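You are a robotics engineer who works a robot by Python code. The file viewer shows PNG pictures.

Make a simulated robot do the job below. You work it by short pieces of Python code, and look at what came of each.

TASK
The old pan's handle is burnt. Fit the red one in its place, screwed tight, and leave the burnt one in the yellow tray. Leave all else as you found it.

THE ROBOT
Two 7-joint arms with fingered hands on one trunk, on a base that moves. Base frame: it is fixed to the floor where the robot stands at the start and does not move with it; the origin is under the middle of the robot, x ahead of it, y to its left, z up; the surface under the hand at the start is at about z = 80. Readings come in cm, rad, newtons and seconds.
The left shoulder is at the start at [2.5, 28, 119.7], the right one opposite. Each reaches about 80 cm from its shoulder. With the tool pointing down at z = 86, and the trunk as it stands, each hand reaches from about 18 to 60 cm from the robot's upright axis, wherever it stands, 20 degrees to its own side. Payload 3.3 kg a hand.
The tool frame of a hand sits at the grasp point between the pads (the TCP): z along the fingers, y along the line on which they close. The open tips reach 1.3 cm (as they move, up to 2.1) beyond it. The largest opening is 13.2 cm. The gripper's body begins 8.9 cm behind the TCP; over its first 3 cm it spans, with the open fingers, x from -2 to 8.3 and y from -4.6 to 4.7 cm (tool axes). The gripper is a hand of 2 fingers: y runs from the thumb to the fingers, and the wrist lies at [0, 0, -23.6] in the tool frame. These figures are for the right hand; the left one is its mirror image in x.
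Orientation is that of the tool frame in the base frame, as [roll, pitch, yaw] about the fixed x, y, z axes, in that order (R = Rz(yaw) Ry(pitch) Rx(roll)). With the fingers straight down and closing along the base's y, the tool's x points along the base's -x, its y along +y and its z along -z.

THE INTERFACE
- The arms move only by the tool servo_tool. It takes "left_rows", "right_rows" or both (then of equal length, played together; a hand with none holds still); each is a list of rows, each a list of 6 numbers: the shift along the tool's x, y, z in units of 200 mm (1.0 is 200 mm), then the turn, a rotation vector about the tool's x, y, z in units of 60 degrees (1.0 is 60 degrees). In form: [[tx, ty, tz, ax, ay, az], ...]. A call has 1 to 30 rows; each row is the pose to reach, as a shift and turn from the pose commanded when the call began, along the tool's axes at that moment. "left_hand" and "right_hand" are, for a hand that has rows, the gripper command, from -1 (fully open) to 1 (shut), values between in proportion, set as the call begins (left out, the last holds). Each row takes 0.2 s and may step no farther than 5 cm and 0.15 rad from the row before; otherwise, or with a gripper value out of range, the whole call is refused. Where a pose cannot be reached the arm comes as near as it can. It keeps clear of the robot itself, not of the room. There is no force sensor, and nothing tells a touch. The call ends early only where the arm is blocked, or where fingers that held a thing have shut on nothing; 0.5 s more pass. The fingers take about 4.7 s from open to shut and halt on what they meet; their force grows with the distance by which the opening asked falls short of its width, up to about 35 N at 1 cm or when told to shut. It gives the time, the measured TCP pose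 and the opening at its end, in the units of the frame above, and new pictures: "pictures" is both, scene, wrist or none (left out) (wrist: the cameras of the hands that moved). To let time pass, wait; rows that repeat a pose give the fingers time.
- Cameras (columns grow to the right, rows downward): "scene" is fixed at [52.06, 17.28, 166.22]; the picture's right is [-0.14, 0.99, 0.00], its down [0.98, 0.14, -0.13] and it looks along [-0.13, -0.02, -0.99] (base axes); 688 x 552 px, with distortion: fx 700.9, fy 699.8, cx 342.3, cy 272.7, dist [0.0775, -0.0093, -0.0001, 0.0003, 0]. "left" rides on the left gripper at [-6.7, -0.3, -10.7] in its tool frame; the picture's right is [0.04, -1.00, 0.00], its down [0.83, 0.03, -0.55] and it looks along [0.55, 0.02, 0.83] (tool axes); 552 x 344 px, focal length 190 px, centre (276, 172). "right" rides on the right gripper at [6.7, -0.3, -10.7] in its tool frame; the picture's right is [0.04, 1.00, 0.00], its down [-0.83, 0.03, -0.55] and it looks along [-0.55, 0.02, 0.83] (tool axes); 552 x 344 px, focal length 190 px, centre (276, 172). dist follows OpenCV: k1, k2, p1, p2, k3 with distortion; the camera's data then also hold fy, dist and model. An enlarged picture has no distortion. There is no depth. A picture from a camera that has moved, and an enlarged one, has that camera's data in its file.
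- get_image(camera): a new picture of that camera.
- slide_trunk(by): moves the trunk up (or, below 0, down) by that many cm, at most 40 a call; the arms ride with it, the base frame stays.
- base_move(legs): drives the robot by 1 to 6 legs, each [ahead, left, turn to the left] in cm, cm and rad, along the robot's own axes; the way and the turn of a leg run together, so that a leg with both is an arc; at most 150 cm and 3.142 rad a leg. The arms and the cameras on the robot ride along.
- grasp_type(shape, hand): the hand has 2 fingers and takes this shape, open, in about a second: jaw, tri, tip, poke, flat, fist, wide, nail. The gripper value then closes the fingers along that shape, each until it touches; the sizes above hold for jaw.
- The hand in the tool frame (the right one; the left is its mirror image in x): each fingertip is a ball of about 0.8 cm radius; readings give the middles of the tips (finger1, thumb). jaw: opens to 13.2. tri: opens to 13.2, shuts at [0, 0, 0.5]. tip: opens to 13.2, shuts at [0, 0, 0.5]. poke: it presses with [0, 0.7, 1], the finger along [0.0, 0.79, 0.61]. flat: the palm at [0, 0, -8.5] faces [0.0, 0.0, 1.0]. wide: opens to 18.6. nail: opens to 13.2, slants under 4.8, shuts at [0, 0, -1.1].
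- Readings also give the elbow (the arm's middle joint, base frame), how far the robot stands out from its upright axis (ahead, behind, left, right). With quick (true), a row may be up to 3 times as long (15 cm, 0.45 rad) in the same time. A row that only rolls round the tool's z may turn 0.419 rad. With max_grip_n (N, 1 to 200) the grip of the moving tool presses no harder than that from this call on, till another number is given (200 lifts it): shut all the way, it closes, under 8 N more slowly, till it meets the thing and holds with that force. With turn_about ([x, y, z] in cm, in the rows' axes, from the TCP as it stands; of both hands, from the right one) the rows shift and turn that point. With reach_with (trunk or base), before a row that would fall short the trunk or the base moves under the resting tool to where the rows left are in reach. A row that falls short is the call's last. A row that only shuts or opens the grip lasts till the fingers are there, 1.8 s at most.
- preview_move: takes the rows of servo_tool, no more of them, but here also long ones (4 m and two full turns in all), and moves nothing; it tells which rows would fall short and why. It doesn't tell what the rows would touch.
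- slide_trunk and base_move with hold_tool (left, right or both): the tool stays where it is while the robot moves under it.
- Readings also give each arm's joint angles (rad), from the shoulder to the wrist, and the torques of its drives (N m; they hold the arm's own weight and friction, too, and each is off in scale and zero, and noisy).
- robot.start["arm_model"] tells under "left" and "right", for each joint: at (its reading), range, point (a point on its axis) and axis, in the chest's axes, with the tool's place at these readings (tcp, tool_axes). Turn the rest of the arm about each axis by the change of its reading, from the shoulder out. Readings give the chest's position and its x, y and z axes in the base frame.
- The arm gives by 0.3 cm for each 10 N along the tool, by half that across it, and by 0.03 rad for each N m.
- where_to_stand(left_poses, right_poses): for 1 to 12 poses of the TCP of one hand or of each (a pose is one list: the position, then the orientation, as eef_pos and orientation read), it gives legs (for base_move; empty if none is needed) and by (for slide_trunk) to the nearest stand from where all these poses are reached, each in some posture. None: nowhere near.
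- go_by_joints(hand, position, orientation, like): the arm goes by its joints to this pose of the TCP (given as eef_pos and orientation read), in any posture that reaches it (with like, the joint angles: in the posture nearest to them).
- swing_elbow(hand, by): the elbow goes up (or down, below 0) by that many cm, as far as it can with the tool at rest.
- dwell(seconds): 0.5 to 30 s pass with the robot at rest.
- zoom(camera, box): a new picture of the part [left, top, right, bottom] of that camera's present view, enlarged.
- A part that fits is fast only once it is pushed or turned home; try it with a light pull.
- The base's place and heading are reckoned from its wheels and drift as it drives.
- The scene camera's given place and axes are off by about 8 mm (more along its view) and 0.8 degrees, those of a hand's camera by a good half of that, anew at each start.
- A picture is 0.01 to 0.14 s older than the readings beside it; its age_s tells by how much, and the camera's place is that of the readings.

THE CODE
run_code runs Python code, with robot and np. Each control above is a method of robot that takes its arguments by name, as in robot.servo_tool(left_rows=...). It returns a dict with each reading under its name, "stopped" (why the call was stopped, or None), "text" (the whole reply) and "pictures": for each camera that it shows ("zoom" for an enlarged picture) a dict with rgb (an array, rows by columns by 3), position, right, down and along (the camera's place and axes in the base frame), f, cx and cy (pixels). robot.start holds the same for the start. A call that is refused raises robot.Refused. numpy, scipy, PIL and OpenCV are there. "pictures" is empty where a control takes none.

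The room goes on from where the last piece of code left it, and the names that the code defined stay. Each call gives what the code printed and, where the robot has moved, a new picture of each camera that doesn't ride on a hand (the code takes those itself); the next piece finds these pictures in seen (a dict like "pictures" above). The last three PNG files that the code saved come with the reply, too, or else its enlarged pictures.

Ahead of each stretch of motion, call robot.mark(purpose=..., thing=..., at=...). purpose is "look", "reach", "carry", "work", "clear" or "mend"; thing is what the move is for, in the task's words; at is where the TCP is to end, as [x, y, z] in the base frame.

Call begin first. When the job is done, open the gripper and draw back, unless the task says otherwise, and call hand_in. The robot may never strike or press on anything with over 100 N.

Request:
begin()

```text
The code runs in /workdir/runs/start0.
time: 0.0
left_eef_pos: [28.32, 29.67, 97.71]
left_orientation: [-3.141, -0.002, 3.141]
left_finger_gap: 13.19
left_shape: jaw
left_fingertips: [[0.0, 7.37, 0.53], [-0.01, -7.5, 0.54]]
left_joint angles: [2.112, 0.885, -1.782, 2.407, -1.459, 0.354, -1.634]
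left_joint torques: [8.07, -2.82, 4.09, -1.29, 0.03, -0.04, 0.03]
left_elbow: [20.71, 48.94, 129.54]
right_eef_pos: [34.45, -3.71, 94.21]
right_orientation: [-3.141, -0.001, 3.141]
right_finger_gap: 13.16
right_shape: jaw
right_fingertips: [[-0.01, 7.38, 0.49], [0.01, -7.46, 0.51]]
right_joint angles: [1.841, -0.047, -1.66, 1.6, -1.463, 0.239, 1.651]
right_joint torques: [18.11, 0.96, 3.4, -0.44, 0.07, 0.23, -0.03]
right_elbow: [30.52, -23.78, 126.58]
trunk travel left (down, up): [-47.8, 28.3]
robot x, y, heading: [0.38, -0.03, 0.0]
stands out: [38.2, 28.0, 55.5, 33.3]
chest position: [1.05, 0.23, 119.65]
chest axes: [[0.9996, 0.0, -0.0287], [0.0, 1.0, -0.0015], [0.0287, 0.0015, 0.9996]]
at 0 s; pictures: scene
```

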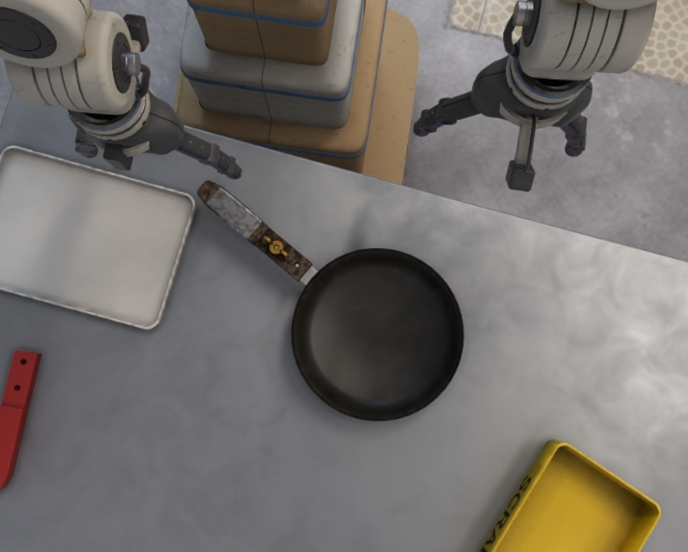

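```python
from PIL import Image
import cv2
def save(p,name,scale=1):
    im=Image.fromarray(np.array(p['rgb']).astype(np.uint8))
    if scale!=1: im=im.resize((int(im.width*scale),int(im.height*scale)),Image.LANCZOS)
    im.save(name)
print(robot.start.keys())
print(robot.start['arm_model'])
z1=robot.zoom(camera='scene',box=[190,170,330,300])
print(z1['text'])
print({k:v for k,v in z1['pictures']['zoom'].items() if k!='rgb'})
save(z1['pictures']['zoom'],'z1.png')
z2=robot.zoom(camera='scene',box=[0,335,160,500])
save(z2['pictures']['zoom'],'z2.png')
r=robot.get_image(camera='right'); l=robot.get_image(camera='left')
im=np.vstack([r['pictures']['right']['rgb'],l['pictures']['left']['rgb']])
save({'rgb':im},'w.png',2)
```

```text
dict_keys(['stopped', 'text', 'time', 'left_eef_pos', 'left_orientation', 'left_finger_gap', 'left_shape', 'left_fingertips', 'left_joint angles', 'left_joint torques', 'left_elbow', 'right_eef_pos', 'right_orientation', 'right_finger_gap', 'right_shape', 'right_fingertips', 'right_joint angles', 'right_joint torques', 'right_elbow', 'trunk travel left (down, up)', 'robot x, y, heading', 'stands out', 'chest position', 'chest axes', 'pictures', 'arm_model'])
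{'left': {'at': [2.11115, 0.88401, -1.78268, 2.40716, -1.4591, 0.355, -1.6331], 'range': [[-1.15192, 2.96706], [-0.40143, 2.56563], [-2.56563, 2.56563], [0.03491, 2.51327], [-1.46608, 1.46608], [-2.00713, 2.00713], [-3.00197, 3.00197]], 'point': [[1.57, 21.23, 0.12], [1.57, 27.84, 0.13], [6.31, 34.59, 3.01], [19.51, 48.59, 10.31], [24.18, 29.16, 9.33], [26.84, 29.33, 2.78], [27.01, 29.34, -2.72]], 'axis': [[0.0, -1.0, -0.0015], [-0.5175, -0.0013, 0.8557], [-0.5425, -0.7728, -0.3293], [0.3668, 0.1347, -0.9205], [-0.9245, -0.0576, -0.3768], [-0.0623, 0.9981, 0.0002], [-0.0312, -0.0021, 0.9995]], 'slides': [False, False, False, False, False, False, False], 'tcp': [27.58, 29.38, -20.85], 'tool_axes': [[-0.9995, 0.0, -0.0312], [0.0, 1.0, 0.0021], [0.0312, 0.0021, -0.9995]]}, 'right': {'at': [1.84062, -0.04782, -1.65998, 1.59977, -1.46189, 0.23911, 1.65073], 'range': [[-1.15192, 2.96706], [-0.40143, 2.56563], [-2.56563, 2.56563], [0.03491, 2.51327], [-1.46608, 1.46608], [-2.00713, 2.00713], [-3.00197, 3.00197]], 'point': [[1.57, -21.6, 0.06], [1.57, -28.2, 0.05], [9.97, -27.79, 2.4], [29.52, -24.0, 7.63], [31.25, -4.12, 6.3], [33.14, -3.97, -0.52], [33.31, -3.96, -6.01]], 'axis': [[0.0, -1.0, -0.0015], [0.2701, 0.0015, -0.9628], [0.9617, 0.0475, 0.2698], [-0.2731, 0.0876, 0.958], [0.9607, 0.0763, 0.2669], [-0.0791, 0.9969, -0.0002], [0.0309, 0.0022, -0.9995]], 'slides': [False, False, False, False, False, False, False], 'tcp': [33.87, -3.92, -24.14], 'tool_axes': [[-0.9995, 0.0008, -0.0309], [0.0007, 1.0, 0.0023], [0.0309, 0.0022, -0.9995]]}}
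4.21 times; it has an f, cx and cy of its own
{'position': array([ 52.06,  17.28, 166.22]), 'right': array([-0.1411,  0.99  ,  0.    ]), 'down': array([ 0.9817,  0.1399, -0.1295]), 'along': array([-0.1282, -0.0183, -0.9916]), 'f': 2953.5, 'cx': 689.4, 'cy': 432.7, 'age_s': 0.069}
at 0 s; pictures: z1.png, z2.png, w.png
```

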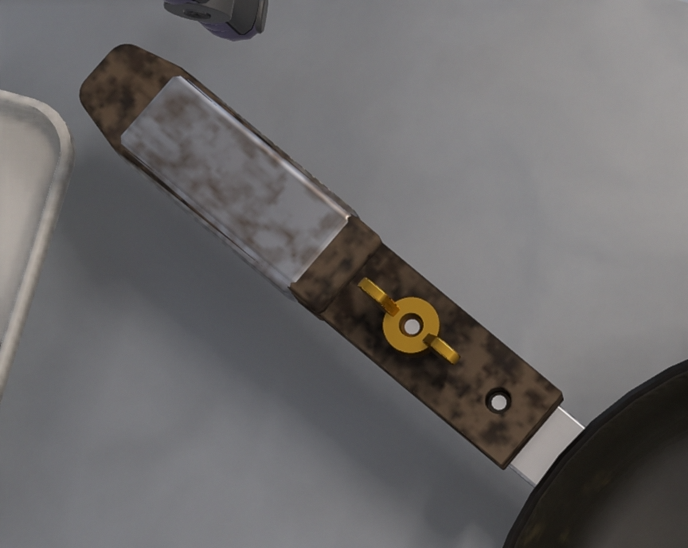

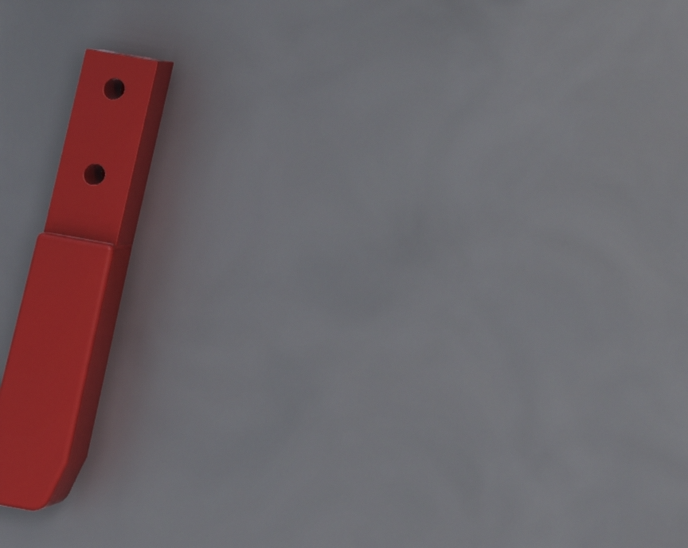

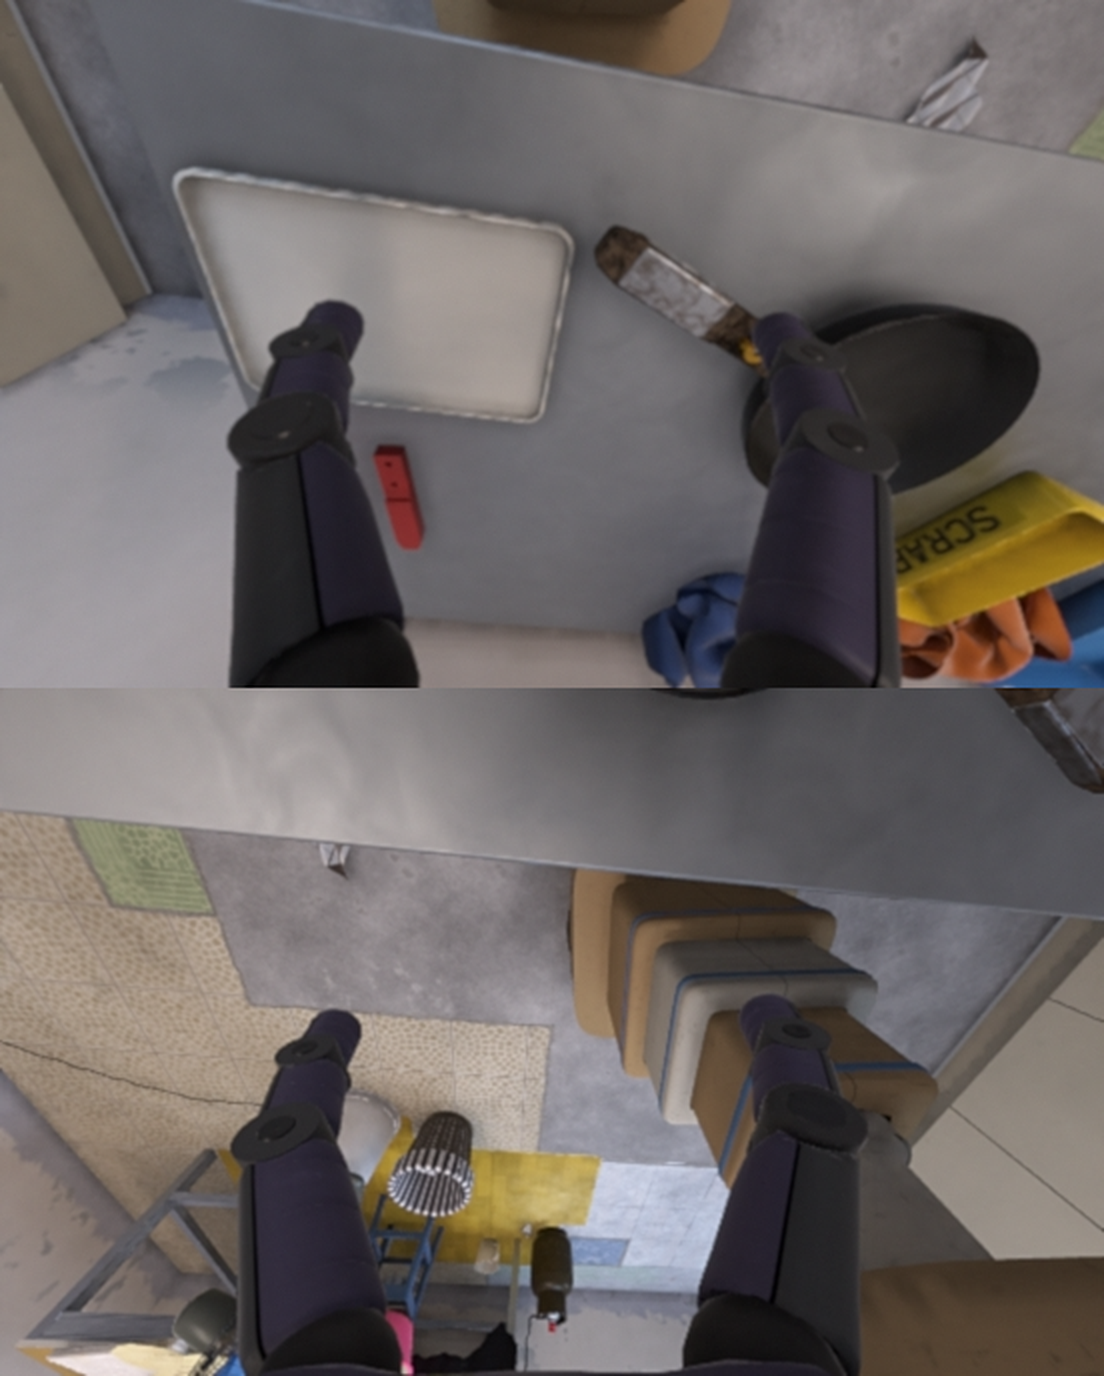

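```python
from scipy.spatial.transform import Rotation as Rot
def meta(p): return {k:v for k,v in p.items() if k!='rgb'}
def zoom(cam,box,name=None):
    p=robot.zoom(camera=cam,box=box)['pictures']['zoom']
    if name: save(p,name)
    return p
def ray(p,u,v):
    fx=p['f']; fy=p.get('fy',fx)
    x=(u-p['cx'])/fx; y=(v-p['cy'])/fy
    if 'dist' in p and p['dist'] is not None:
        K=np.array([[fx,0,p['cx']],[0,fy,p['cy']],[0,0,1.]])
        x,y=cv2.undistortPoints(np.array([[[u,v]]],float),K,np.array(p['dist'],float))[0,0]
    d=np.array(p['along'])+x*np.array(p['right'])+y*np.array(p['down'])
    return np.array(p['position'],float),d/np.linalg.norm(d)
def onz(p,u,v,z):
    o,d=ray(p,u,v); return o+d*(z-o[2])/d[2]
def tri(*obs):
    A=np.zeros((3,3));b=np.zeros(3)
    rs=[ray(*o) for o in obs]
    for o,d in rs:
        M=np.eye(3)-np.outer(d,d);A+=M;b+=M@o
    X=np.linalg.solve(A,b)
    return X,[round(float(np.linalg.norm(np.cross(X-o,d))),2) for o,d in rs]
def proj(p,X):
    d=np.array(X)-np.array(p['position'])
    z=d@np.array(p['along'])
    return np.array([p['cx']+p['f']*(d@np.array(p['right']))/z,p['cy']+p.get('fy',p['f'])*(d@np.array(p['down']))/z])
np.set_printoptions(precision=3,suppress=True)
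S1=z1['pictures']['zoom'];S2=z2['pictures']['zoom']
S3=zoom('scene',[245,215,335,295],'a.png')
R1=zoom('right',[285,100,405,200],'b.png')
R2=zoom('right',[160,210,250,285],'c.png')
print(meta(R1),meta(robot.start['pictures']['scene']))
```

```text
{'position': array([ 27.73,  -4.02, 104.88]), 'right': array([-0.04 ,  0.999, -0.001]), 'down': array([0.833, 0.033, 0.552]), 'along': array([ 0.551,  0.021, -0.834]), 'f': 654.3, 'cx': 38.6, 'cy': 247.7, 'age_s': 0.03} {'position': array([ 52.06,  17.28, 166.22]), 'right': array([-0.141,  0.99 ,  0.   ]), 'down': array([ 0.982,  0.14 , -0.13 ]), 'along': array([-0.128, -0.018, -0.992]), 'f': 700.9, 'cx': 342.3, 'cy': 272.7, 'fy': 699.8, 'dist': array([ 0.077, -0.009, -0.   ,  0.   ,  0.   ]), 'model': 'radial', 'age_s': 0.069}
at 0 s; pictures: a.png, b.png, c.png
```

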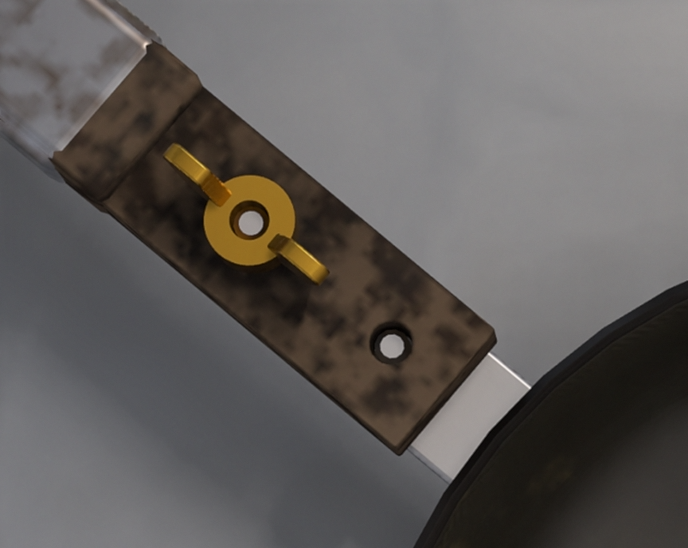

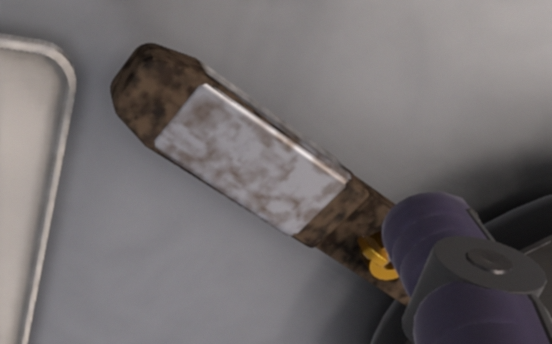

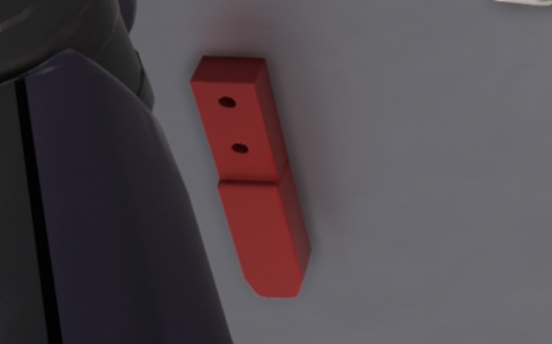

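```python
print('tape corners')
for a,b in [((177,76),(205,84)),((121,142),(155,143)),((351,217),(347,183)),((294,283),(299,232))]:
    print(tri((S1,*a),(R1,*b)))
print('red holes')
for a,b in [((114,88),(227,102)),((94,174),(240,148)),((87,49),(192,80)),((157,60),(253,83)),((174,62),(265,58)),((39,235),(219,182)),((112,247),(278,183))]:
    print(tri((S2,*a),(R2,*b)))
S0=robot.start['pictures']['scene']; R0=r['pictures']['right']
print('nut',tri((S3,250,220),(R1,386,265)))
for z in [84,85,86,87]:
    print(z,onz(S3,250,221,z),onz(S3,391,343,z),onz(S3,169,150,z),onz(S3,324,278,z))
print('tray corner',tri((S0,157,327),(R0,271,210)), tri((S0,193,197),(R0,285,116)))
```

```text
tape corners
(array([33.923,  0.682, 87.186]), [0.21, 0.21])
(array([35.891, -0.495, 86.952]), [0.3, 0.3])
(array([37.066,  5.89 , 86.661]), [0.16, 0.16])
(array([39.018,  4.751, 86.647]), [0.3, 0.3])
red holes
(array([ 56.974, -18.864,  81.988]), [0.91, 0.91])
(array([ 60.029, -18.964,  81.927]), [0.94, 0.94])
(array([ 55.794, -20.086,  81.905]), [0.95, 0.95])
(array([ 55.764, -17.57 ,  82.002]), [0.88, 0.88])
(array([ 55.792, -17.51 ,  80.699]), [0.87, 0.87])
(array([ 62.4  , -20.37 ,  81.978]), [1.0, 1.0])
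(array([ 62.397, -17.774,  81.968]), [0.97, 0.97])
nut (array([39.879,  7.99 , 86.954]), [0.1, 0.1])
84 [39.517  7.569 84.   ] [41.288 10.314 84.   ] [38.478  5.981 84.   ] [40.326  8.993 84.   ]
85 [39.669  7.687 85.   ] [41.419 10.398 85.   ] [38.643  6.119 85.   ] [40.469  9.094 85.   ]
86 [39.822  7.805 86.   ] [41.55  10.483 86.   ] [38.808  6.256 86.   ] [40.611  9.195 86.   ]
87 [39.974  7.923 87.   ] [41.681 10.568 87.   ] [38.974  6.394 87.   ] [40.754  9.295 87.   ]
tray corner (array([50.616, -4.562, 82.151]), [0.63, 0.63]) (array([34.551, -3.058, 83.193]), [0.38, 0.38])
at 0 s; pictures: none, as the robot has not moved
```

```python
print('edge',onz(S0,185,126,80),onz(S0,402,186,80),onz(S0,688,262,80))
print('yellow',onz(S0,553,440,85),onz(S0,662,507,85),onz(S0,490,551,85),onz(S0,640,551,85))
print('pan',onz(S0,378,334,85),onz(S0,292,334,85),onz(S0,464,334,85))
print('base corner',onz(S0,417,40,25),onz(S0,403,183,25))
def down(yaw): return [np.pi,0,yaw]
for nm,kw in [('R red',dict(right_poses=[[65,-19,81.5]+down(np.pi)])),('R red0',dict(right_poses=[[65,-19,81.5]+down(0)])),
  ('L red',dict(left_poses=[[65,-19,81.5]+down(np.pi)])),
  ('L yel',dict(left_poses=[[69,46,83]+down(np.pi)])),
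  ('R yel',dict(right_poses=[[69,46,83]+down(np.pi)])),
  ('R nut',dict(right_poses=[[40,8,88]+down(np.pi)])),
  ('L nut',dict(left_poses=[[40,8,88]+down(np.pi)])),
  ('all',dict(left_poses=[[69,46,83]+down(np.pi),[36.5,2.7,86]+down(np.pi)],right_poses=[[65,-19,81.5]+down(np.pi),[36.5,2.7,86]+down(np.pi),[40,8,88]+down(np.pi)])),
  ]:
    print(nm,robot.where_to_stand(**kw)['text'])
F1=zoom('right',[110,135,210,235],'a.png')
F2=zoom('scene',[160,105,260,195],'b.png')
F3=zoom('scene',[400,50,610,200],'c.png')
```

```text
edge [25.148 -6.681 80.   ] [28.941 21.572 80.   ] [33.653 57.286 80.   ]
yellow [56.985 41.837 85.   ] [62.288 54.104 85.   ] [69.763 36.138 85.   ] [67.223 52.086 85.   ]
pan [48.055 20.87  85.   ] [49.455 11.041 85.   ] [46.643 30.666 85.   ]
base corner [-17.368  23.25   25.   ] [13.536 24.43  25.   ]
R red legs: [[7.5, 0.0, 0.0], [0.0, 0.0, 0.524]]
by: 0.0
R red0 legs: [[7.5, 0.0, 0.0], [0.0, 0.0, 0.524]]
by: 0.0
L red legs: [[7.5, 0.0, 0.0], [0.0, 0.0, -1.047]]
by: -10.0
L yel legs: [[15.0, 7.5, 0.0], [0.0, 0.0, -0.262]]
by: -10.0
R yel legs: [[22.5, 45.0, 0.0], [0.0, 0.0, 0.262]]
by: -10.0
R nut legs: [[7.5, 7.5, 0.0]]
by: 0.0
L nut legs: []
by: 0.0
all legs: None
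by: None
at 0 s; pictures: scene, a.png, b.png, c.png
```

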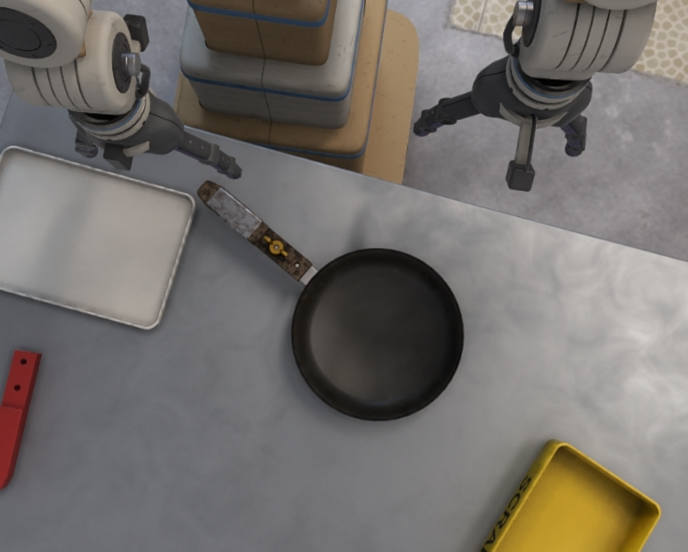

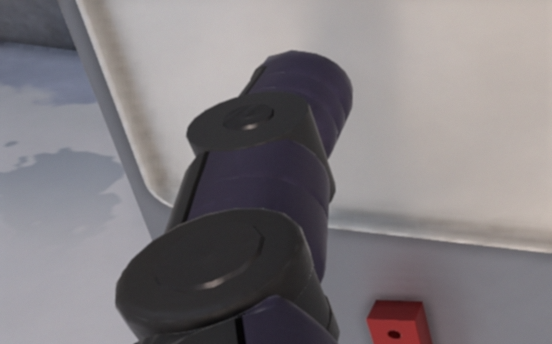

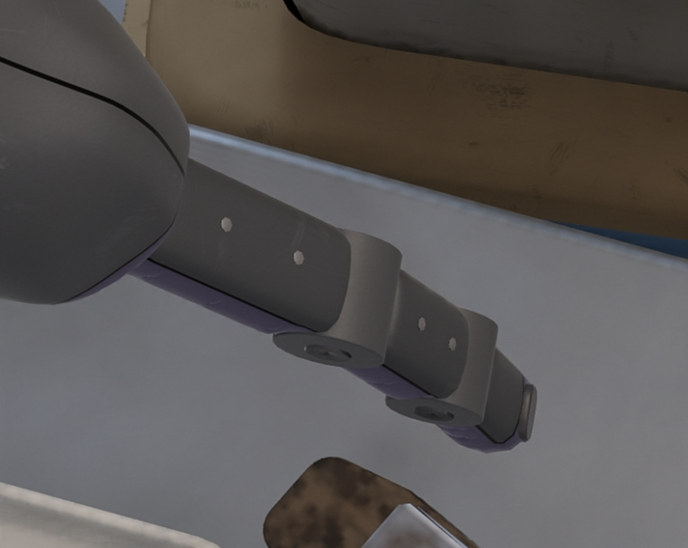

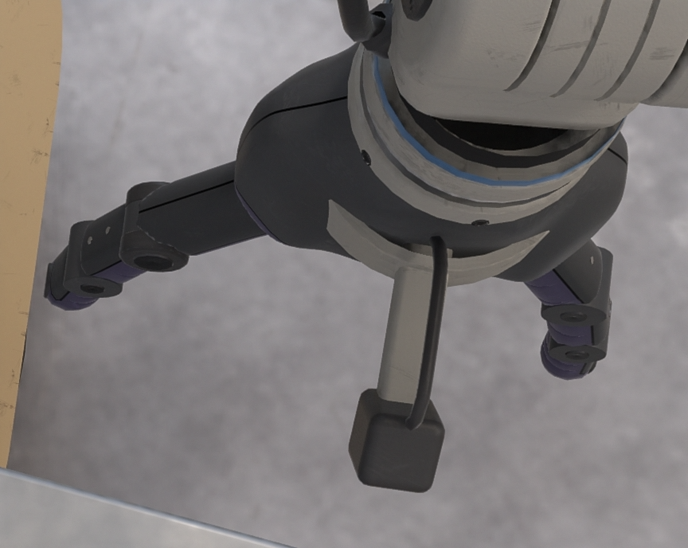

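```python
L0=l['pictures']['left']
for a,b in [((365,155),(637/2,(918-688)/2)),((350,97),(678/2,(978-688)/2)),((326,24),(755/2,(1050-688)/2))]:
    print(tri((S0,*a),(L0,*b)))
print('table edge L',onz(L0,0,(810-688)/2,80),onz(L0,286,(868-688)/2,80),onz(L0,550,(918-688)/2,80))
print('table edge R',onz(R0,125,0,80),onz(R0,340,38,80),onz(R0,550,80,80))
AM=robot.start['arm_model']
def fk(side,q,full=False):
    m=AM[side];R=np.eye(3);t=np.zeros(3);pts=[]
    for i in range(7):
        a=np.array(m['axis'][i]);a=a/np.linalg.norm(a);p=np.array(m['point'][i])
        pts.append(R@p+t)
        Ri=Rot.from_rotvec(a*(q[i]-m['at'][i])).as_matrix()
        t=R@(p-Ri@p)+t;R=R@Ri
    P=R@np.array(m['tcp'])+t; T=R@np.array(m['tool_axes']).T
    return (P,T,np.array(pts)) if full else (P,T)
st=robot.start
Cp=np.array(st['chest position']);CR=np.array(st['chest axes']).T
for s in ['left','right']:
    P,T=fk(s,st[s+'_joint angles']);print(CR@P+Cp,(CR@T).round(3))
from scipy.optimize import least_squares
def ik(side,P,T,q0,Cp=Cp,CR=CR):
    Pc=CR.T@(np.array(P)-Cp);Tc=CR.T@T
    lo,hi=np.array(AM[side]['range']).T
    q0=np.clip(q0,lo+1e-4,hi-1e-4)
    def f(q):
        p,t=fk(side,q)
        return np.r_[p-Pc,30*Rot.from_matrix(t@Tc.T).as_rotvec(),0.01*(q-q0)]
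    s=least_squares(f,q0,bounds=(lo,hi),max_nfev=60)
    return s.x,np.linalg.norm(s.fun[:6])
def Rd(yaw): return Rot.from_euler('xyz',[np.pi,0,yaw]).as_matrix()
import time
t0=time.time()
for dz in [0,-8,8]:
    print('trunk',dz)
    for x in [70,65,60,55,50,45,40,35,30,25]:
        print(x,' '.join('%4.1f'%min(9.9,ik('right',[x,y,86],Rd(np.pi),np.array(st['right_joint angles']),Cp+[0,0,dz])[1]) for y in [20,15,10,5,0,-10,-20,-30,-40]))
print(time.time()-t0)
```

```text
(array([14.856, 16.049, 44.603]), [0.1, 0.1])
(array([10.197, 12.456, 58.577]), [0.21, 0.21])
(array([ 7.377,  8.02 , 73.944]), [1.19, 1.19])
table edge L [34.683 65.161 80.   ] [29.704 28.372 80.   ] [ 24.62  -11.013  80.   ]
table edge R [ 24.538 -18.993  80.   ] [26.73   2.778 80.   ] [29.791 28.606 80.   ]
[28.077 29.574 98.008] [[-1.     0.     0.005]
 [ 0.     1.    -0.   ]
 [-0.005 -0.    -1.   ]]
[34.243 -3.781 94.569] [[-1.     0.002  0.003]
 [ 0.002  1.    -0.   ]
 [-0.003 -0.    -1.   ]]
trunk 0
70  9.9  9.9  9.9  9.9  9.9  9.9  9.9  9.9  9.9
65  9.9  9.9  9.9  9.9  9.9  9.2  7.8  7.4  8.2
60  9.9  9.9  9.9  9.9  8.5  5.8  4.2  3.9  4.7
55  9.9  9.9  9.9  7.8  5.4  2.4  0.7  0.4  1.3
50  9.9  9.9  8.5  5.6  2.9  0.0  0.0  0.0  0.0
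45  9.9  9.5  6.4  3.5  0.7  0.0  0.0  0.0  0.0
40  9.9  8.0  4.7  1.6  0.0  0.0  0.0  0.0  0.0
35  9.9  6.9  3.5  0.1  0.0  0.0  0.0  0.0  0.0
30  9.9  6.4  2.9  0.0  0.0  0.0  0.0  0.0  0.0
25  9.9  6.5  3.0  0.0  0.0  0.0  0.0  0.0  0.0
trunk -8
70  9.9  9.9  9.9  9.9  9.9  9.9  9.9  9.9  9.9
65  9.9  9.9  9.9  9.9  9.9  9.0  7.6  7.4  8.3
60  9.9  9.9  9.9  9.9  8.0  5.5  4.1  3.9  4.9
55  9.9  9.9  9.9  7.4  5.0  2.2  0.7  0.5  1.6
50  9.9  9.9  8.1  5.2  2.5  0.0  0.0  0.0  0.0
45  9.9  9.2  6.2  3.2  0.4  0.0  0.0  0.0  0.0
40  9.9  7.8  4.5  1.4  0.0  0.0  0.0  0.0  0.0
35  9.9  6.7  3.3  0.0  0.0  0.0  0.0  0.0  0.0
30  9.7  6.1  2.6  0.0  0.0  0.0  0.0  0.0  0.0
25  9.7  6.2  2.7  0.0  0.0  0.0  0.0  0.4  0.0
trunk 8
70  9.9  9.9  9.9  9.9  9.9  9.9  9.9  9.9  9.9
65  9.9  9.9  9.9  9.9  9.9  9.9  8.8  8.4  9.1
60  9.9  9.9  9.9  9.9  9.6  6.9  5.2  4.8  5.5
55  9.9  9.9  9.9  8.9  6.5  3.5  1.7  1.2  2.0
50  9.9  9.9  9.4  6.6  3.9  0.2  0.0  0.0  0.0
45  9.9  9.8  6.5  4.4  1.6  0.0  0.0  0.0  0.0
40  9.9  8.4  5.3  2.3  0.0  0.0  0.0  0.0  0.0
35  9.9  7.2  3.9  0.7  0.0  0.0  0.0  0.0  0.0
30  9.9  6.5  3.1  0.0  0.0  0.0  0.0  0.0  0.0
25  9.8  6.3  2.9  0.0  0.0  0.0  0.0  0.0  0.0
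12.739834547042847
at 0 s; pictures: none, as the robot has not moved
```

```python
cur=dict(robot.start)
def upd(res):
    for k,v in res.items():
        if k!='pictures': cur[k]=v
    return res
def pose(side,st=None):
    st=st or cur
    return np.array(st[side+'_eef_pos'],float),Rot.from_euler('xyz',st[side+'_orientation']).as_matrix()
def G(w): return float(np.clip(1-2*w/13.2,-1,1))
def Rt(yaw_deg,tilt_deg=0):   # tool x azimuth = yaw; tilt>0: hand body leans toward +tool x
    return Rd(np.radians(yaw_deg))@Rot.from_euler('y',-np.radians(tilt_deg)).as_matrix()
def torows(P0,T0,poses):
    return [list(map(float,np.r_[T0.T@(np.array(P)-P0)/20,Rot.from_matrix(T0.T@T).as_rotvec()/np.radians(60)])) for P,T in poses]
from scipy.spatial.transform import Slerp
from math import comb
def ease(n,k=0.6):
    t=np.arange(1,n+1)/n
    return (1-k)*t+k*(3*t*t-2*t**3)
def bez(pts,s):
    pts=np.array(pts,float);n=len(pts)-1
    return sum(comb(n,i)*(1-s)**(n-i)*s**i*pts[i] for i in range(n+1))
def path(side,pts,T1,n,start=None,r0=0,r1=1):
    P0,T0=start or pose(side)
    sl=Slerp([0,1],Rot.from_matrix([T0,T1]))
    return [(bez([P0]+list(pts),s),sl(np.clip((s-r0)/(r1-r0),0,1)).as_matrix()) for s in ease(n)]
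def brief(res):
    print('t',res['time'],'stopped',res['stopped'])
    for s in ['left','right']:
        print(s,res[s+'_eef_pos'],np.degrees(res[s+'_orientation']).round(1),'gap',res[s+'_finger_gap'],'\n  q',res[s+'_joint angles'],'\n  tau',res[s+'_joint torques'],'elbow',res[s+'_elbow'])
LOG=[]
def go(L=None,R=None,preview=False,quiet=False,**kw):
    a={}
    if L is not None: a['left_rows']=torows(*pose('left'),L)
    if R is not None: a['right_rows']=torows(*pose('right'),R)
    if preview:
        print(robot.preview_move(**a)['text']);return
    res=upd(robot.servo_tool(**a,**kw));LOG.append(res)
    if not quiet: brief(res)
    return res
print(Rt(238,40))
u=np.array([np.cos(np.radians(238)),np.sin(np.radians(238)),0]);ez=np.array([0,0,1.])
NUT=np.array([39.9,7.9,87.]);HG=NUT+7.5*u;HG[2]=86
TR=Rt(238,40)
print(ik('right',HG,TR,np.array(cur['right_joint angles'])))
for y in [180,100,110]:
    print(ik('left',NUT+[0,0,1],Rt(y),np.array(cur['left_joint angles'])))
pR=path('right',[HG-6*TR[:,2]],TR,12)
pL=path('left',[NUT+[0,0,7]],Rt(105),12)
go(pL,pR,preview=True)
```

```text
[[-0.406 -0.848  0.341]
 [-0.65   0.53   0.545]
 [-0.643  0.    -0.766]]
(array([ 1.526,  0.301, -1.955,  2.033, -0.581, -0.618,  0.409]), np.float64(2.259723973059353e-05))
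(array([ 1.757,  0.014, -1.888,  1.418, -1.283,  0.206, -1.732]), np.float64(0.00014790976727811872))
(array([ 1.91 , -0.044, -2.144,  1.491, -1.007,  0.357, -2.992]), np.float64(1.7588532414569258e-05))
(array([ 1.894, -0.035, -2.116,  1.484, -1.04 ,  0.342, -2.834]), np.float64(2.55361153932307e-05))
every row is in reach
left fingertips at the last pose, as now bent (base frame): [[46.9, 9.7, 93.7], [32.5, 5.9, 93.6]]
right fingertips at the last pose, as now bent (base frame): [[27.7, 2.4, 90.4], [40.2, -5.4, 90.4]]
at 0 s; pictures: scene
```

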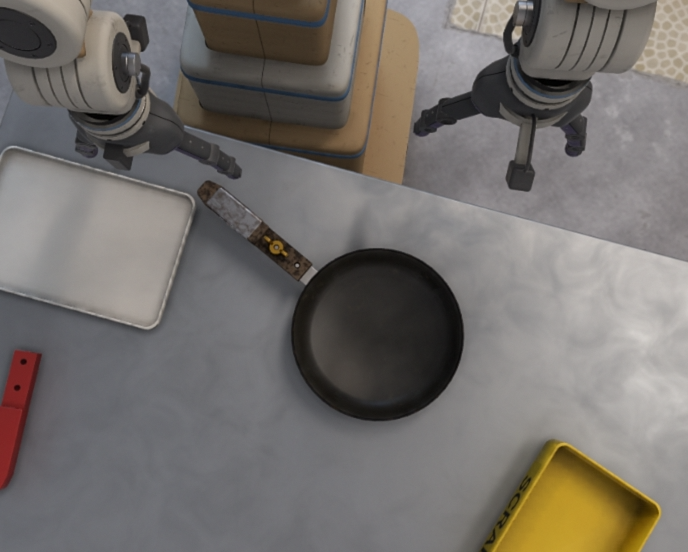

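```python
robot.mark(purpose='reach',thing='burnt handle and its wing nut',at=list(map(float,HG)))
pR=path('right',[[33,-4,94],HG-6*TR[:,2]],TR,12)
pL=path('left',[[38.5,13,95]],Rt(150),12)
res=go(pL,pR,left_hand=G(4.5),right_hand=G(5.5),pictures='both')
A1=res['pictures'];stA1=dict(cur)
def zoom_at(cam,X,full,half=46,name=None):
    c=proj(full,X);H,W=full['rgb'].shape[:2]
    hw=half;hh=half*H/W
    c[0]=np.clip(c[0],hw,W-hw);c[1]=np.clip(c[1],hh,H-hh)
    p=zoom(cam,[int(round(c[0]-hw)),int(round(c[1]-hh)),int(round(c[0]+hw)),int(round(c[1]+hh))])
    p['st']=dict(cur)
    if name: save(p,name,2)
    return p
save({'rgb':np.vstack([A1['right']['rgb'],A1['left']['rgb']])},'w.png',2)
A1r=zoom_at('right',NUT,A1['right'],name='a.png')
A1l=zoom_at('left',NUT,A1['left'],name='b.png')
```

```text
t 3.5 stopped None
left [38.34, 13.1, 95.21] [-179.9    0.   150.2] gap 4.41 
  q [2.046, 0.199, -1.97, 1.745, -1.192, 0.379, -2.129] 
  tau [11.82, 0.94, 4.53, -1.82, 0.01, 0.02, 0.02] elbow [29.16, 31.34, 131.41]
right [33.85, -1.75, 90.77] [-179.9   40.1 -121.9] gap 5.48 
  q [1.651, 0.407, -1.878, 2.281, -0.759, -0.63, 0.613] 
  tau [16.64, -1.4, 3.59, 0.92, 0.7, -0.17, 0.05] elbow [30.08, -37.26, 120.37]
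at 4 s; pictures: scene, w.png, a.png, b.png
```

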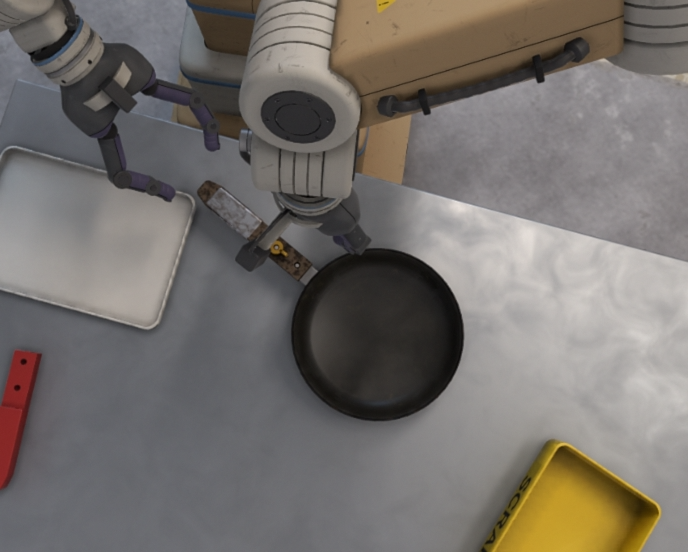

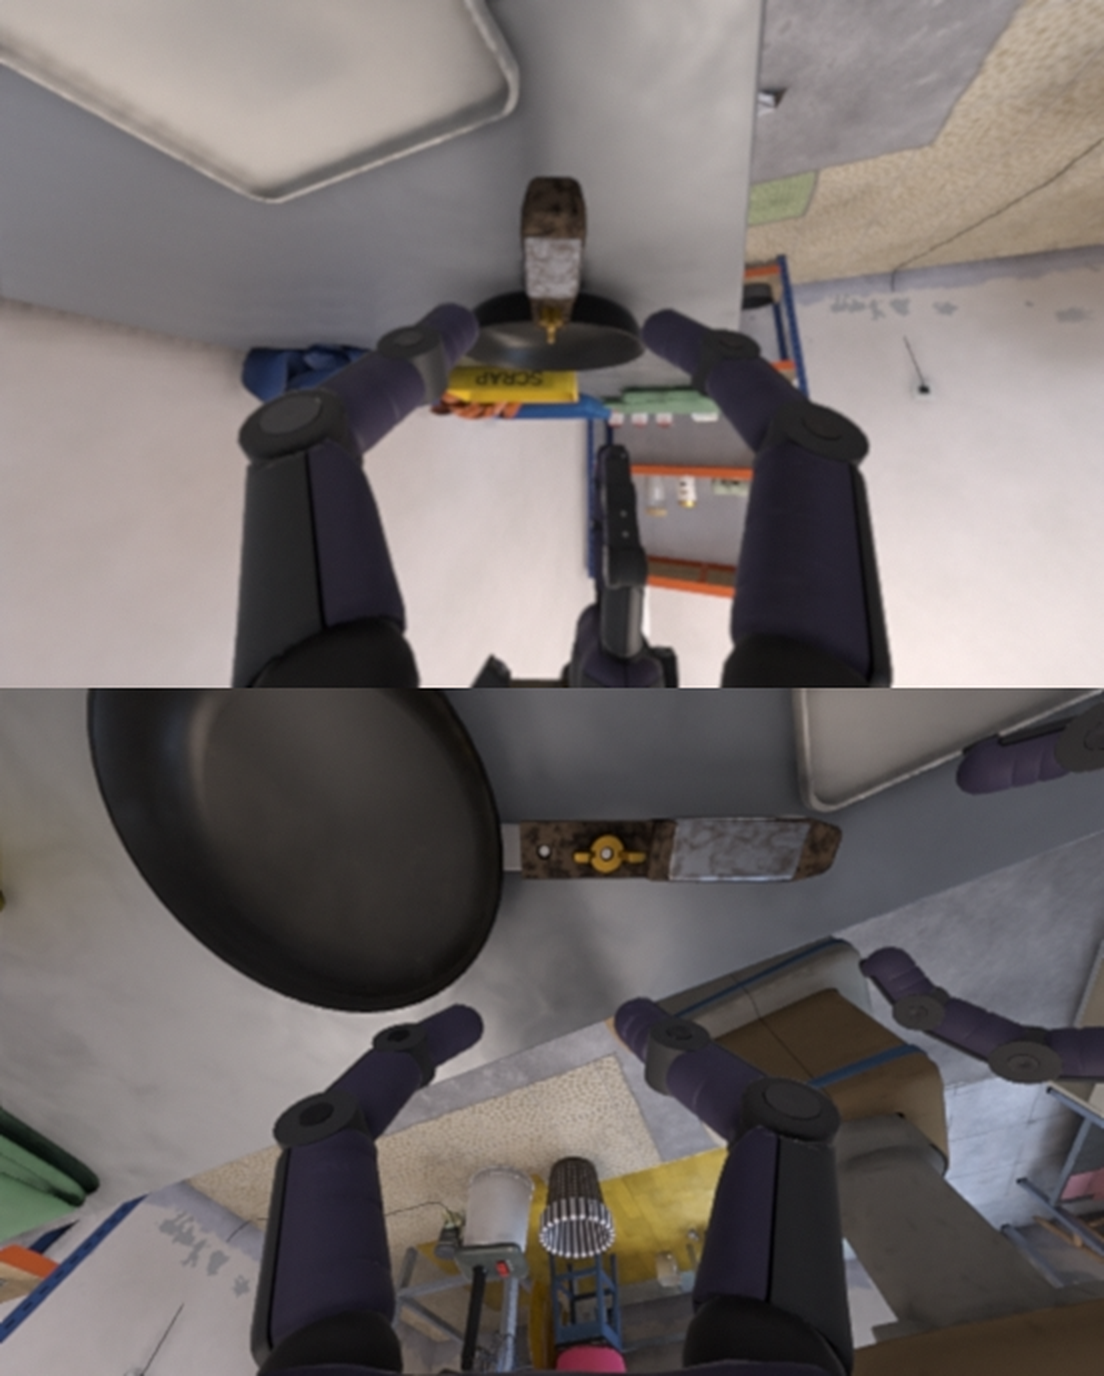

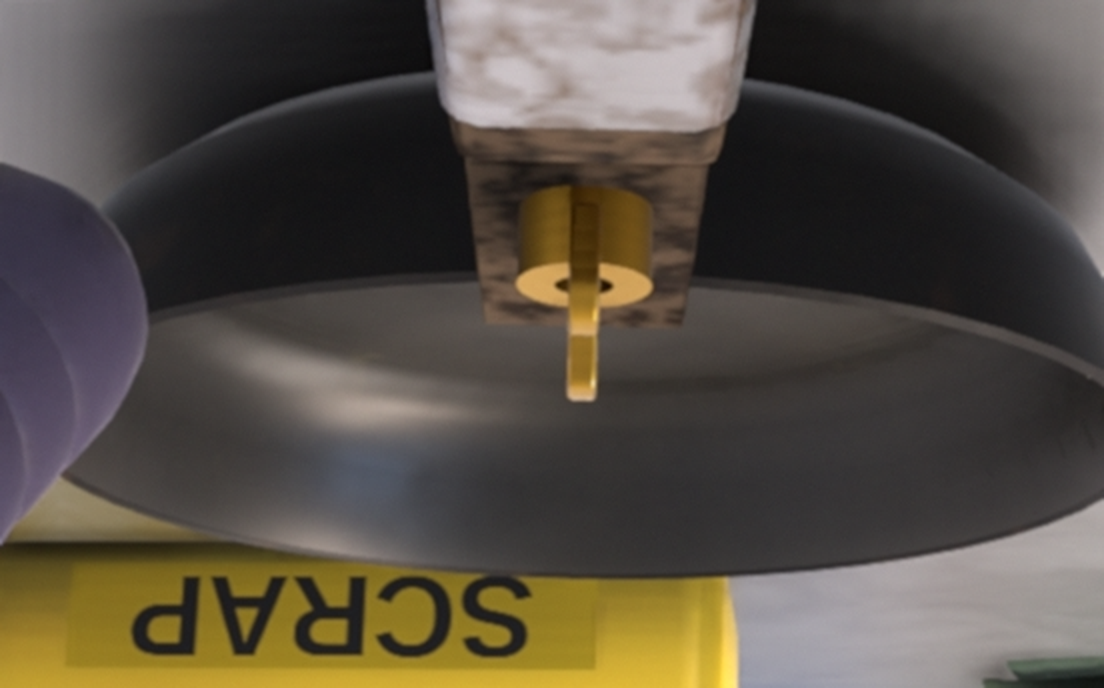

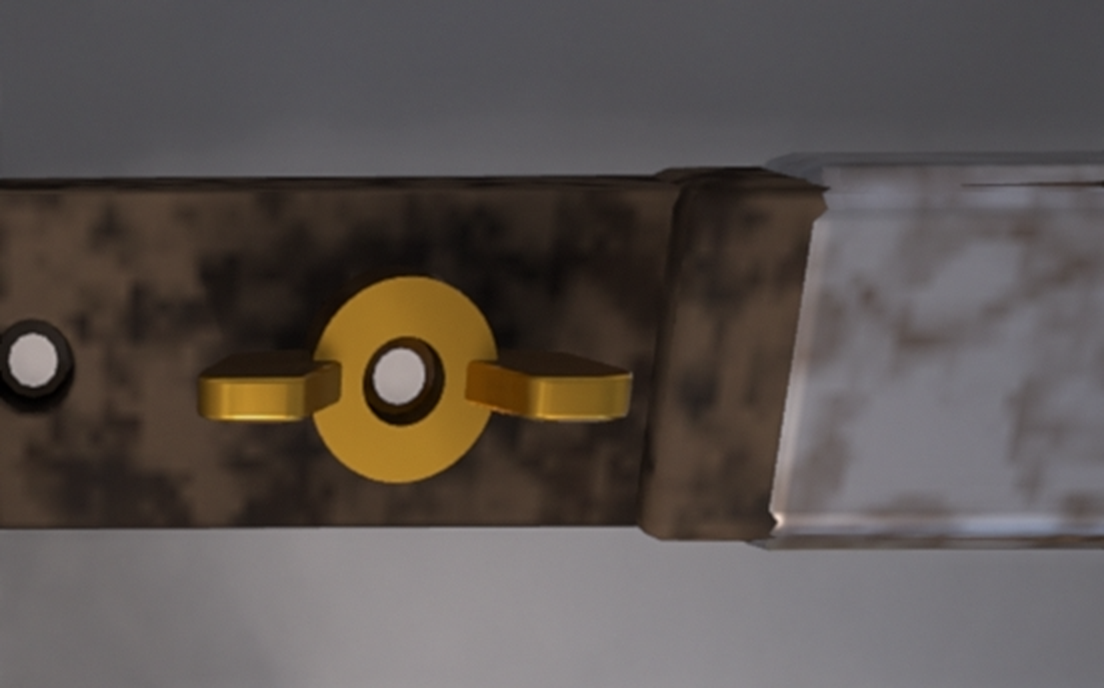

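```python
print(cur['left_fingertips'],cur['right_fingertips'])
print('hub top',tri((A1r,585/2,285/2),(A1l,404/2,381/2)),tri((A1r,585/2,285/2),(A1l,404/2,381/2),(S3,249.5,220.5)))
print('tape c',tri((A1r,448/2,120/2),(A1l,826/2,205/2)),tri((A1r,726/2,126/2),(A1l,772/2,515/2)))
def tips(side,st=None):
    st=st or cur
    P,T=pose(side,st);return [P+T@np.array(t) for t in st[side+'_fingertips']]
def overlay(p,name,pts=(),balls=(),lines=(),scale=2):
    im=cv2.resize(np.array(p['rgb']).astype(np.uint8),None,fx=scale,fy=scale,interpolation=cv2.INTER_CUBIC)
    I=lambda X: tuple(int(round(v)) for v in np.clip(proj(p,X)*scale,-5000,5000))
    for X in pts: cv2.drawMarker(im,I(X),(0,255,0),cv2.MARKER_CROSS,10,1)
    for X in balls:
        d=X-p['position'];d/=np.linalg.norm(d);a=np.cross(d,[0.3,0.2,1]);a/=np.linalg.norm(a);b=np.cross(d,a)
        for t in np.linspace(0,2*np.pi,60): cv2.circle(im,I(X+0.8*(a*np.cos(t)+b*np.sin(t))),1,(0,255,255),-1)
    for ln in lines:
        for a,b in zip(ln[:-1],ln[1:]): cv2.line(im,I(a),I(b),(0,255,0),1,cv2.LINE_AA)
    if name: Image.fromarray(im).save(name)
    return im
A1rt=zoom_at('right',np.mean(tips('right'),0),A1['right'],half=80)
A1lt=zoom_at('left',np.mean(tips('left'),0),A1['left'],half=70)
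A1st=zoom('scene',[130,110,250,210])
overlay(A1rt,'a.png',balls=tips('right')+tips('left'));overlay(A1lt,'b.png',balls=tips('left'));overlay(A1st,'c.png',balls=tips('right'));
```

```text
[[-0.09, 3.09, 0.55], [0.06, -3.13, 0.45]] [[0.0, 3.49, 0.43], [0.05, -3.6, 0.48]]
hub top (array([40.089,  8.955, 85.989]), [0.02, 0.02]) (array([39.93 ,  8.426, 86.208]), [0.12, 0.58, 0.61])
tape c (array([39.468,  5.415, 85.474]), [0.17, 0.17]) (array([37.289,  6.794, 85.388]), [0.07, 0.07])
at 4 s; pictures: a.png, b.png, c.png
```

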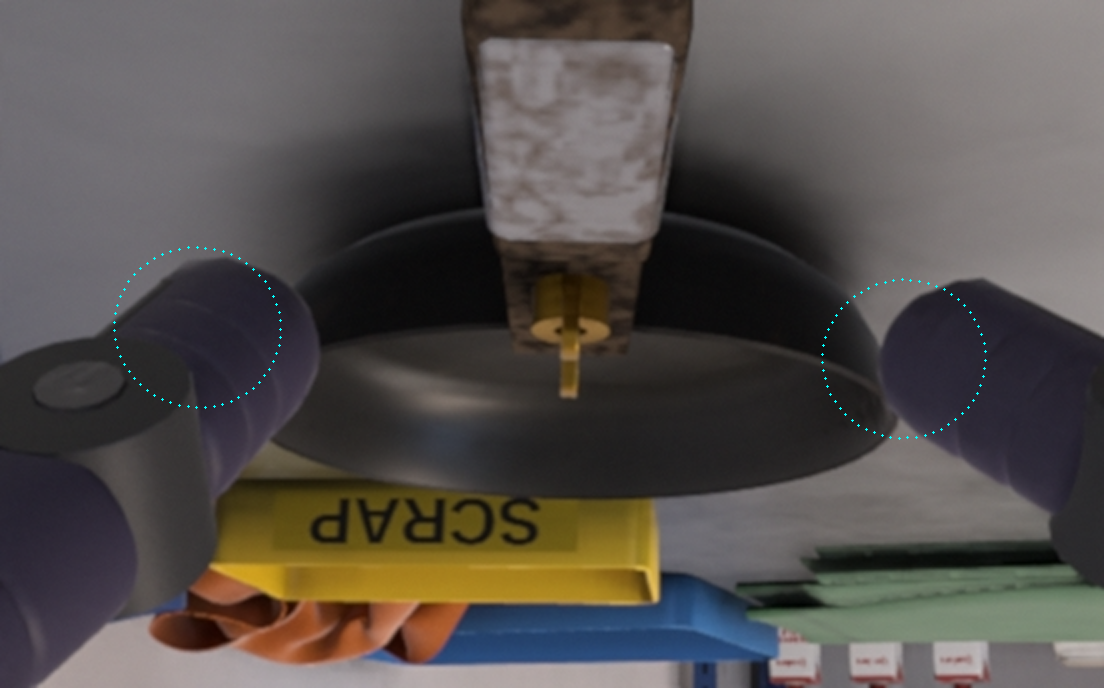

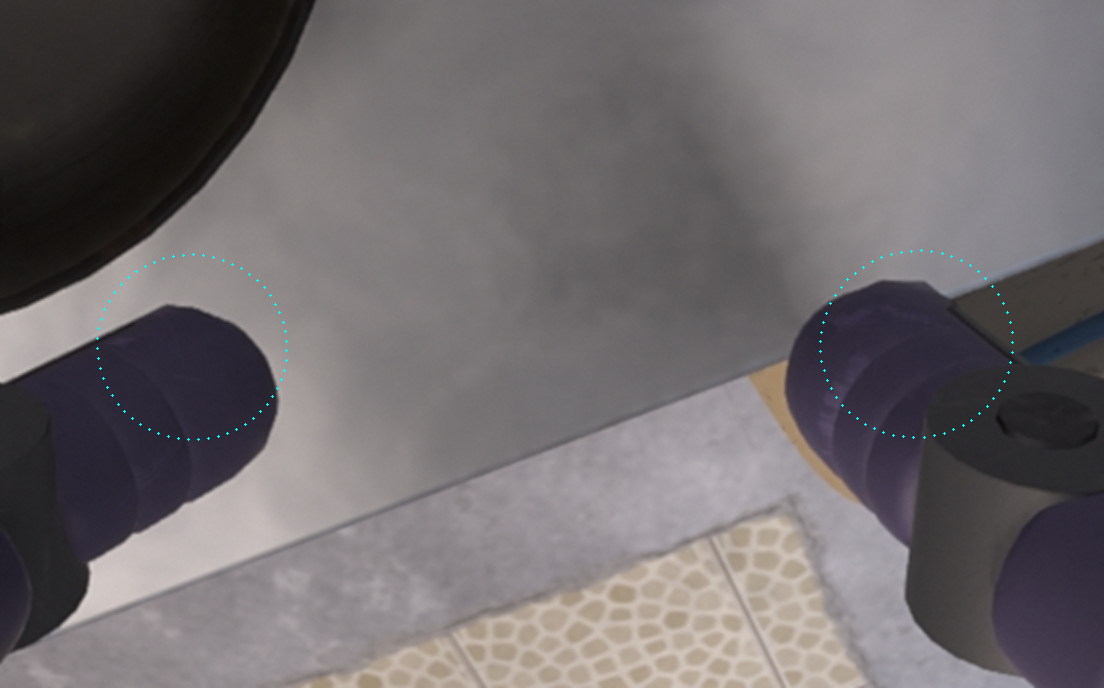

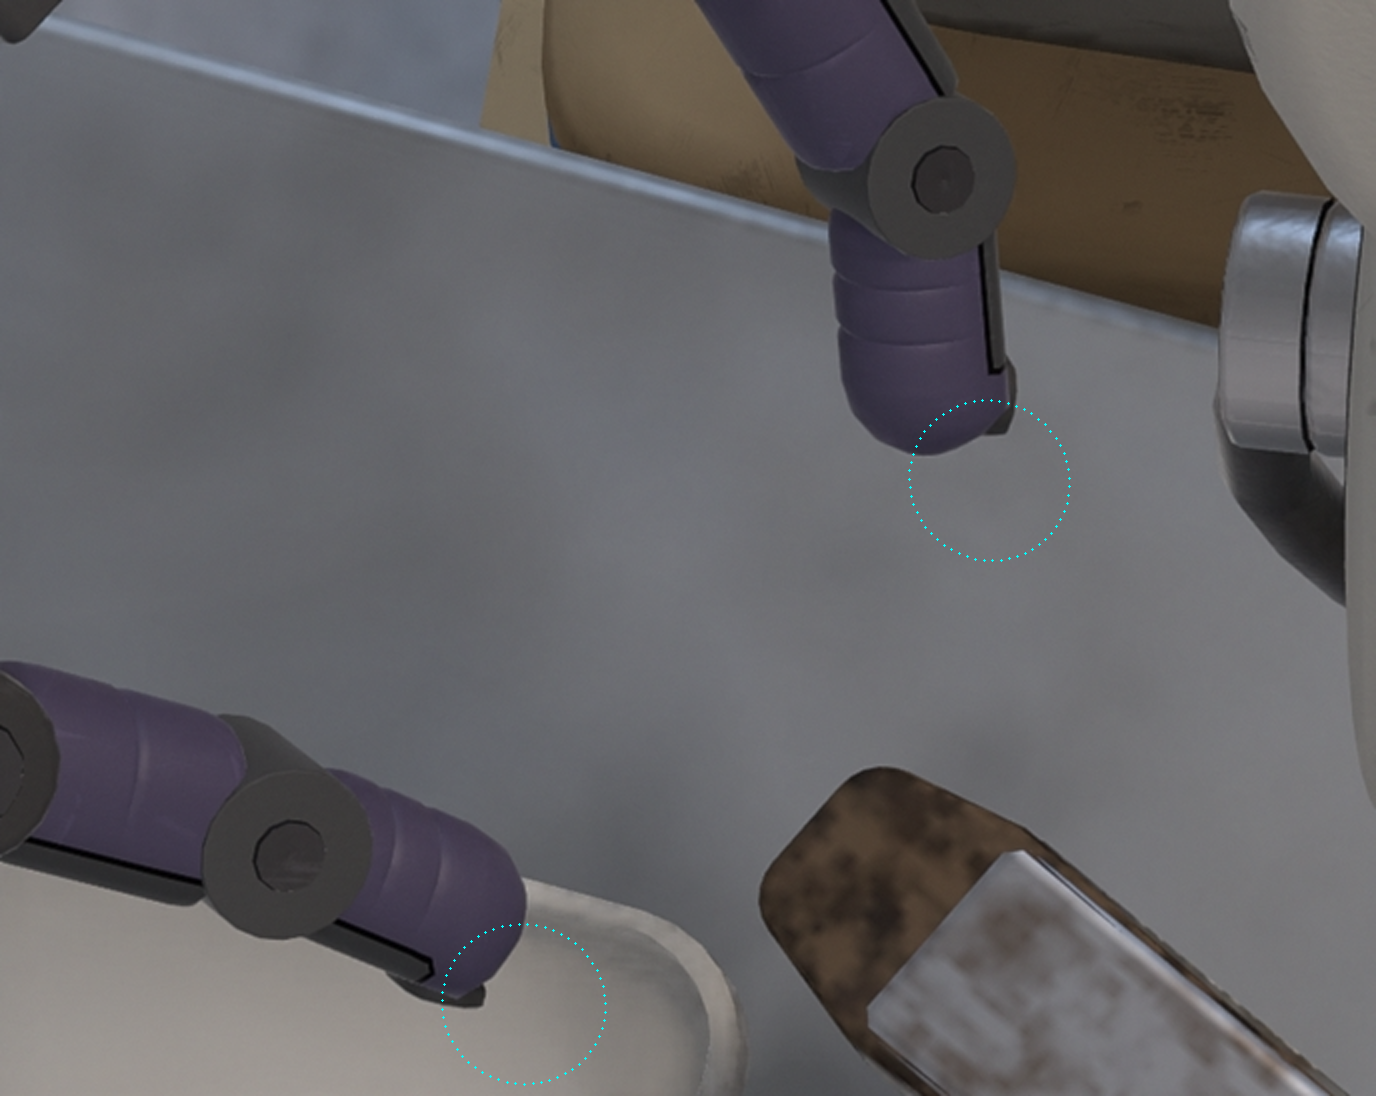

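```python
A1l2=zoom('left',[236,55,328,112]);A1l3=zoom('left',[330,52,422,110]);A1l4=zoom('left',[400,10,552,170])
for p in (A1l2,A1l3,A1l4): p['st']=dict(cur)
overlay(A1l2,'a.png');overlay(A1l3,'b.png');overlay(A1l4,'c.png',balls=tips('right'),scale=3);
print(A1l4['rgb'].shape)
```

```text
(344, 552, 3)
at 4 s; pictures: a.png, b.png, c.png
```

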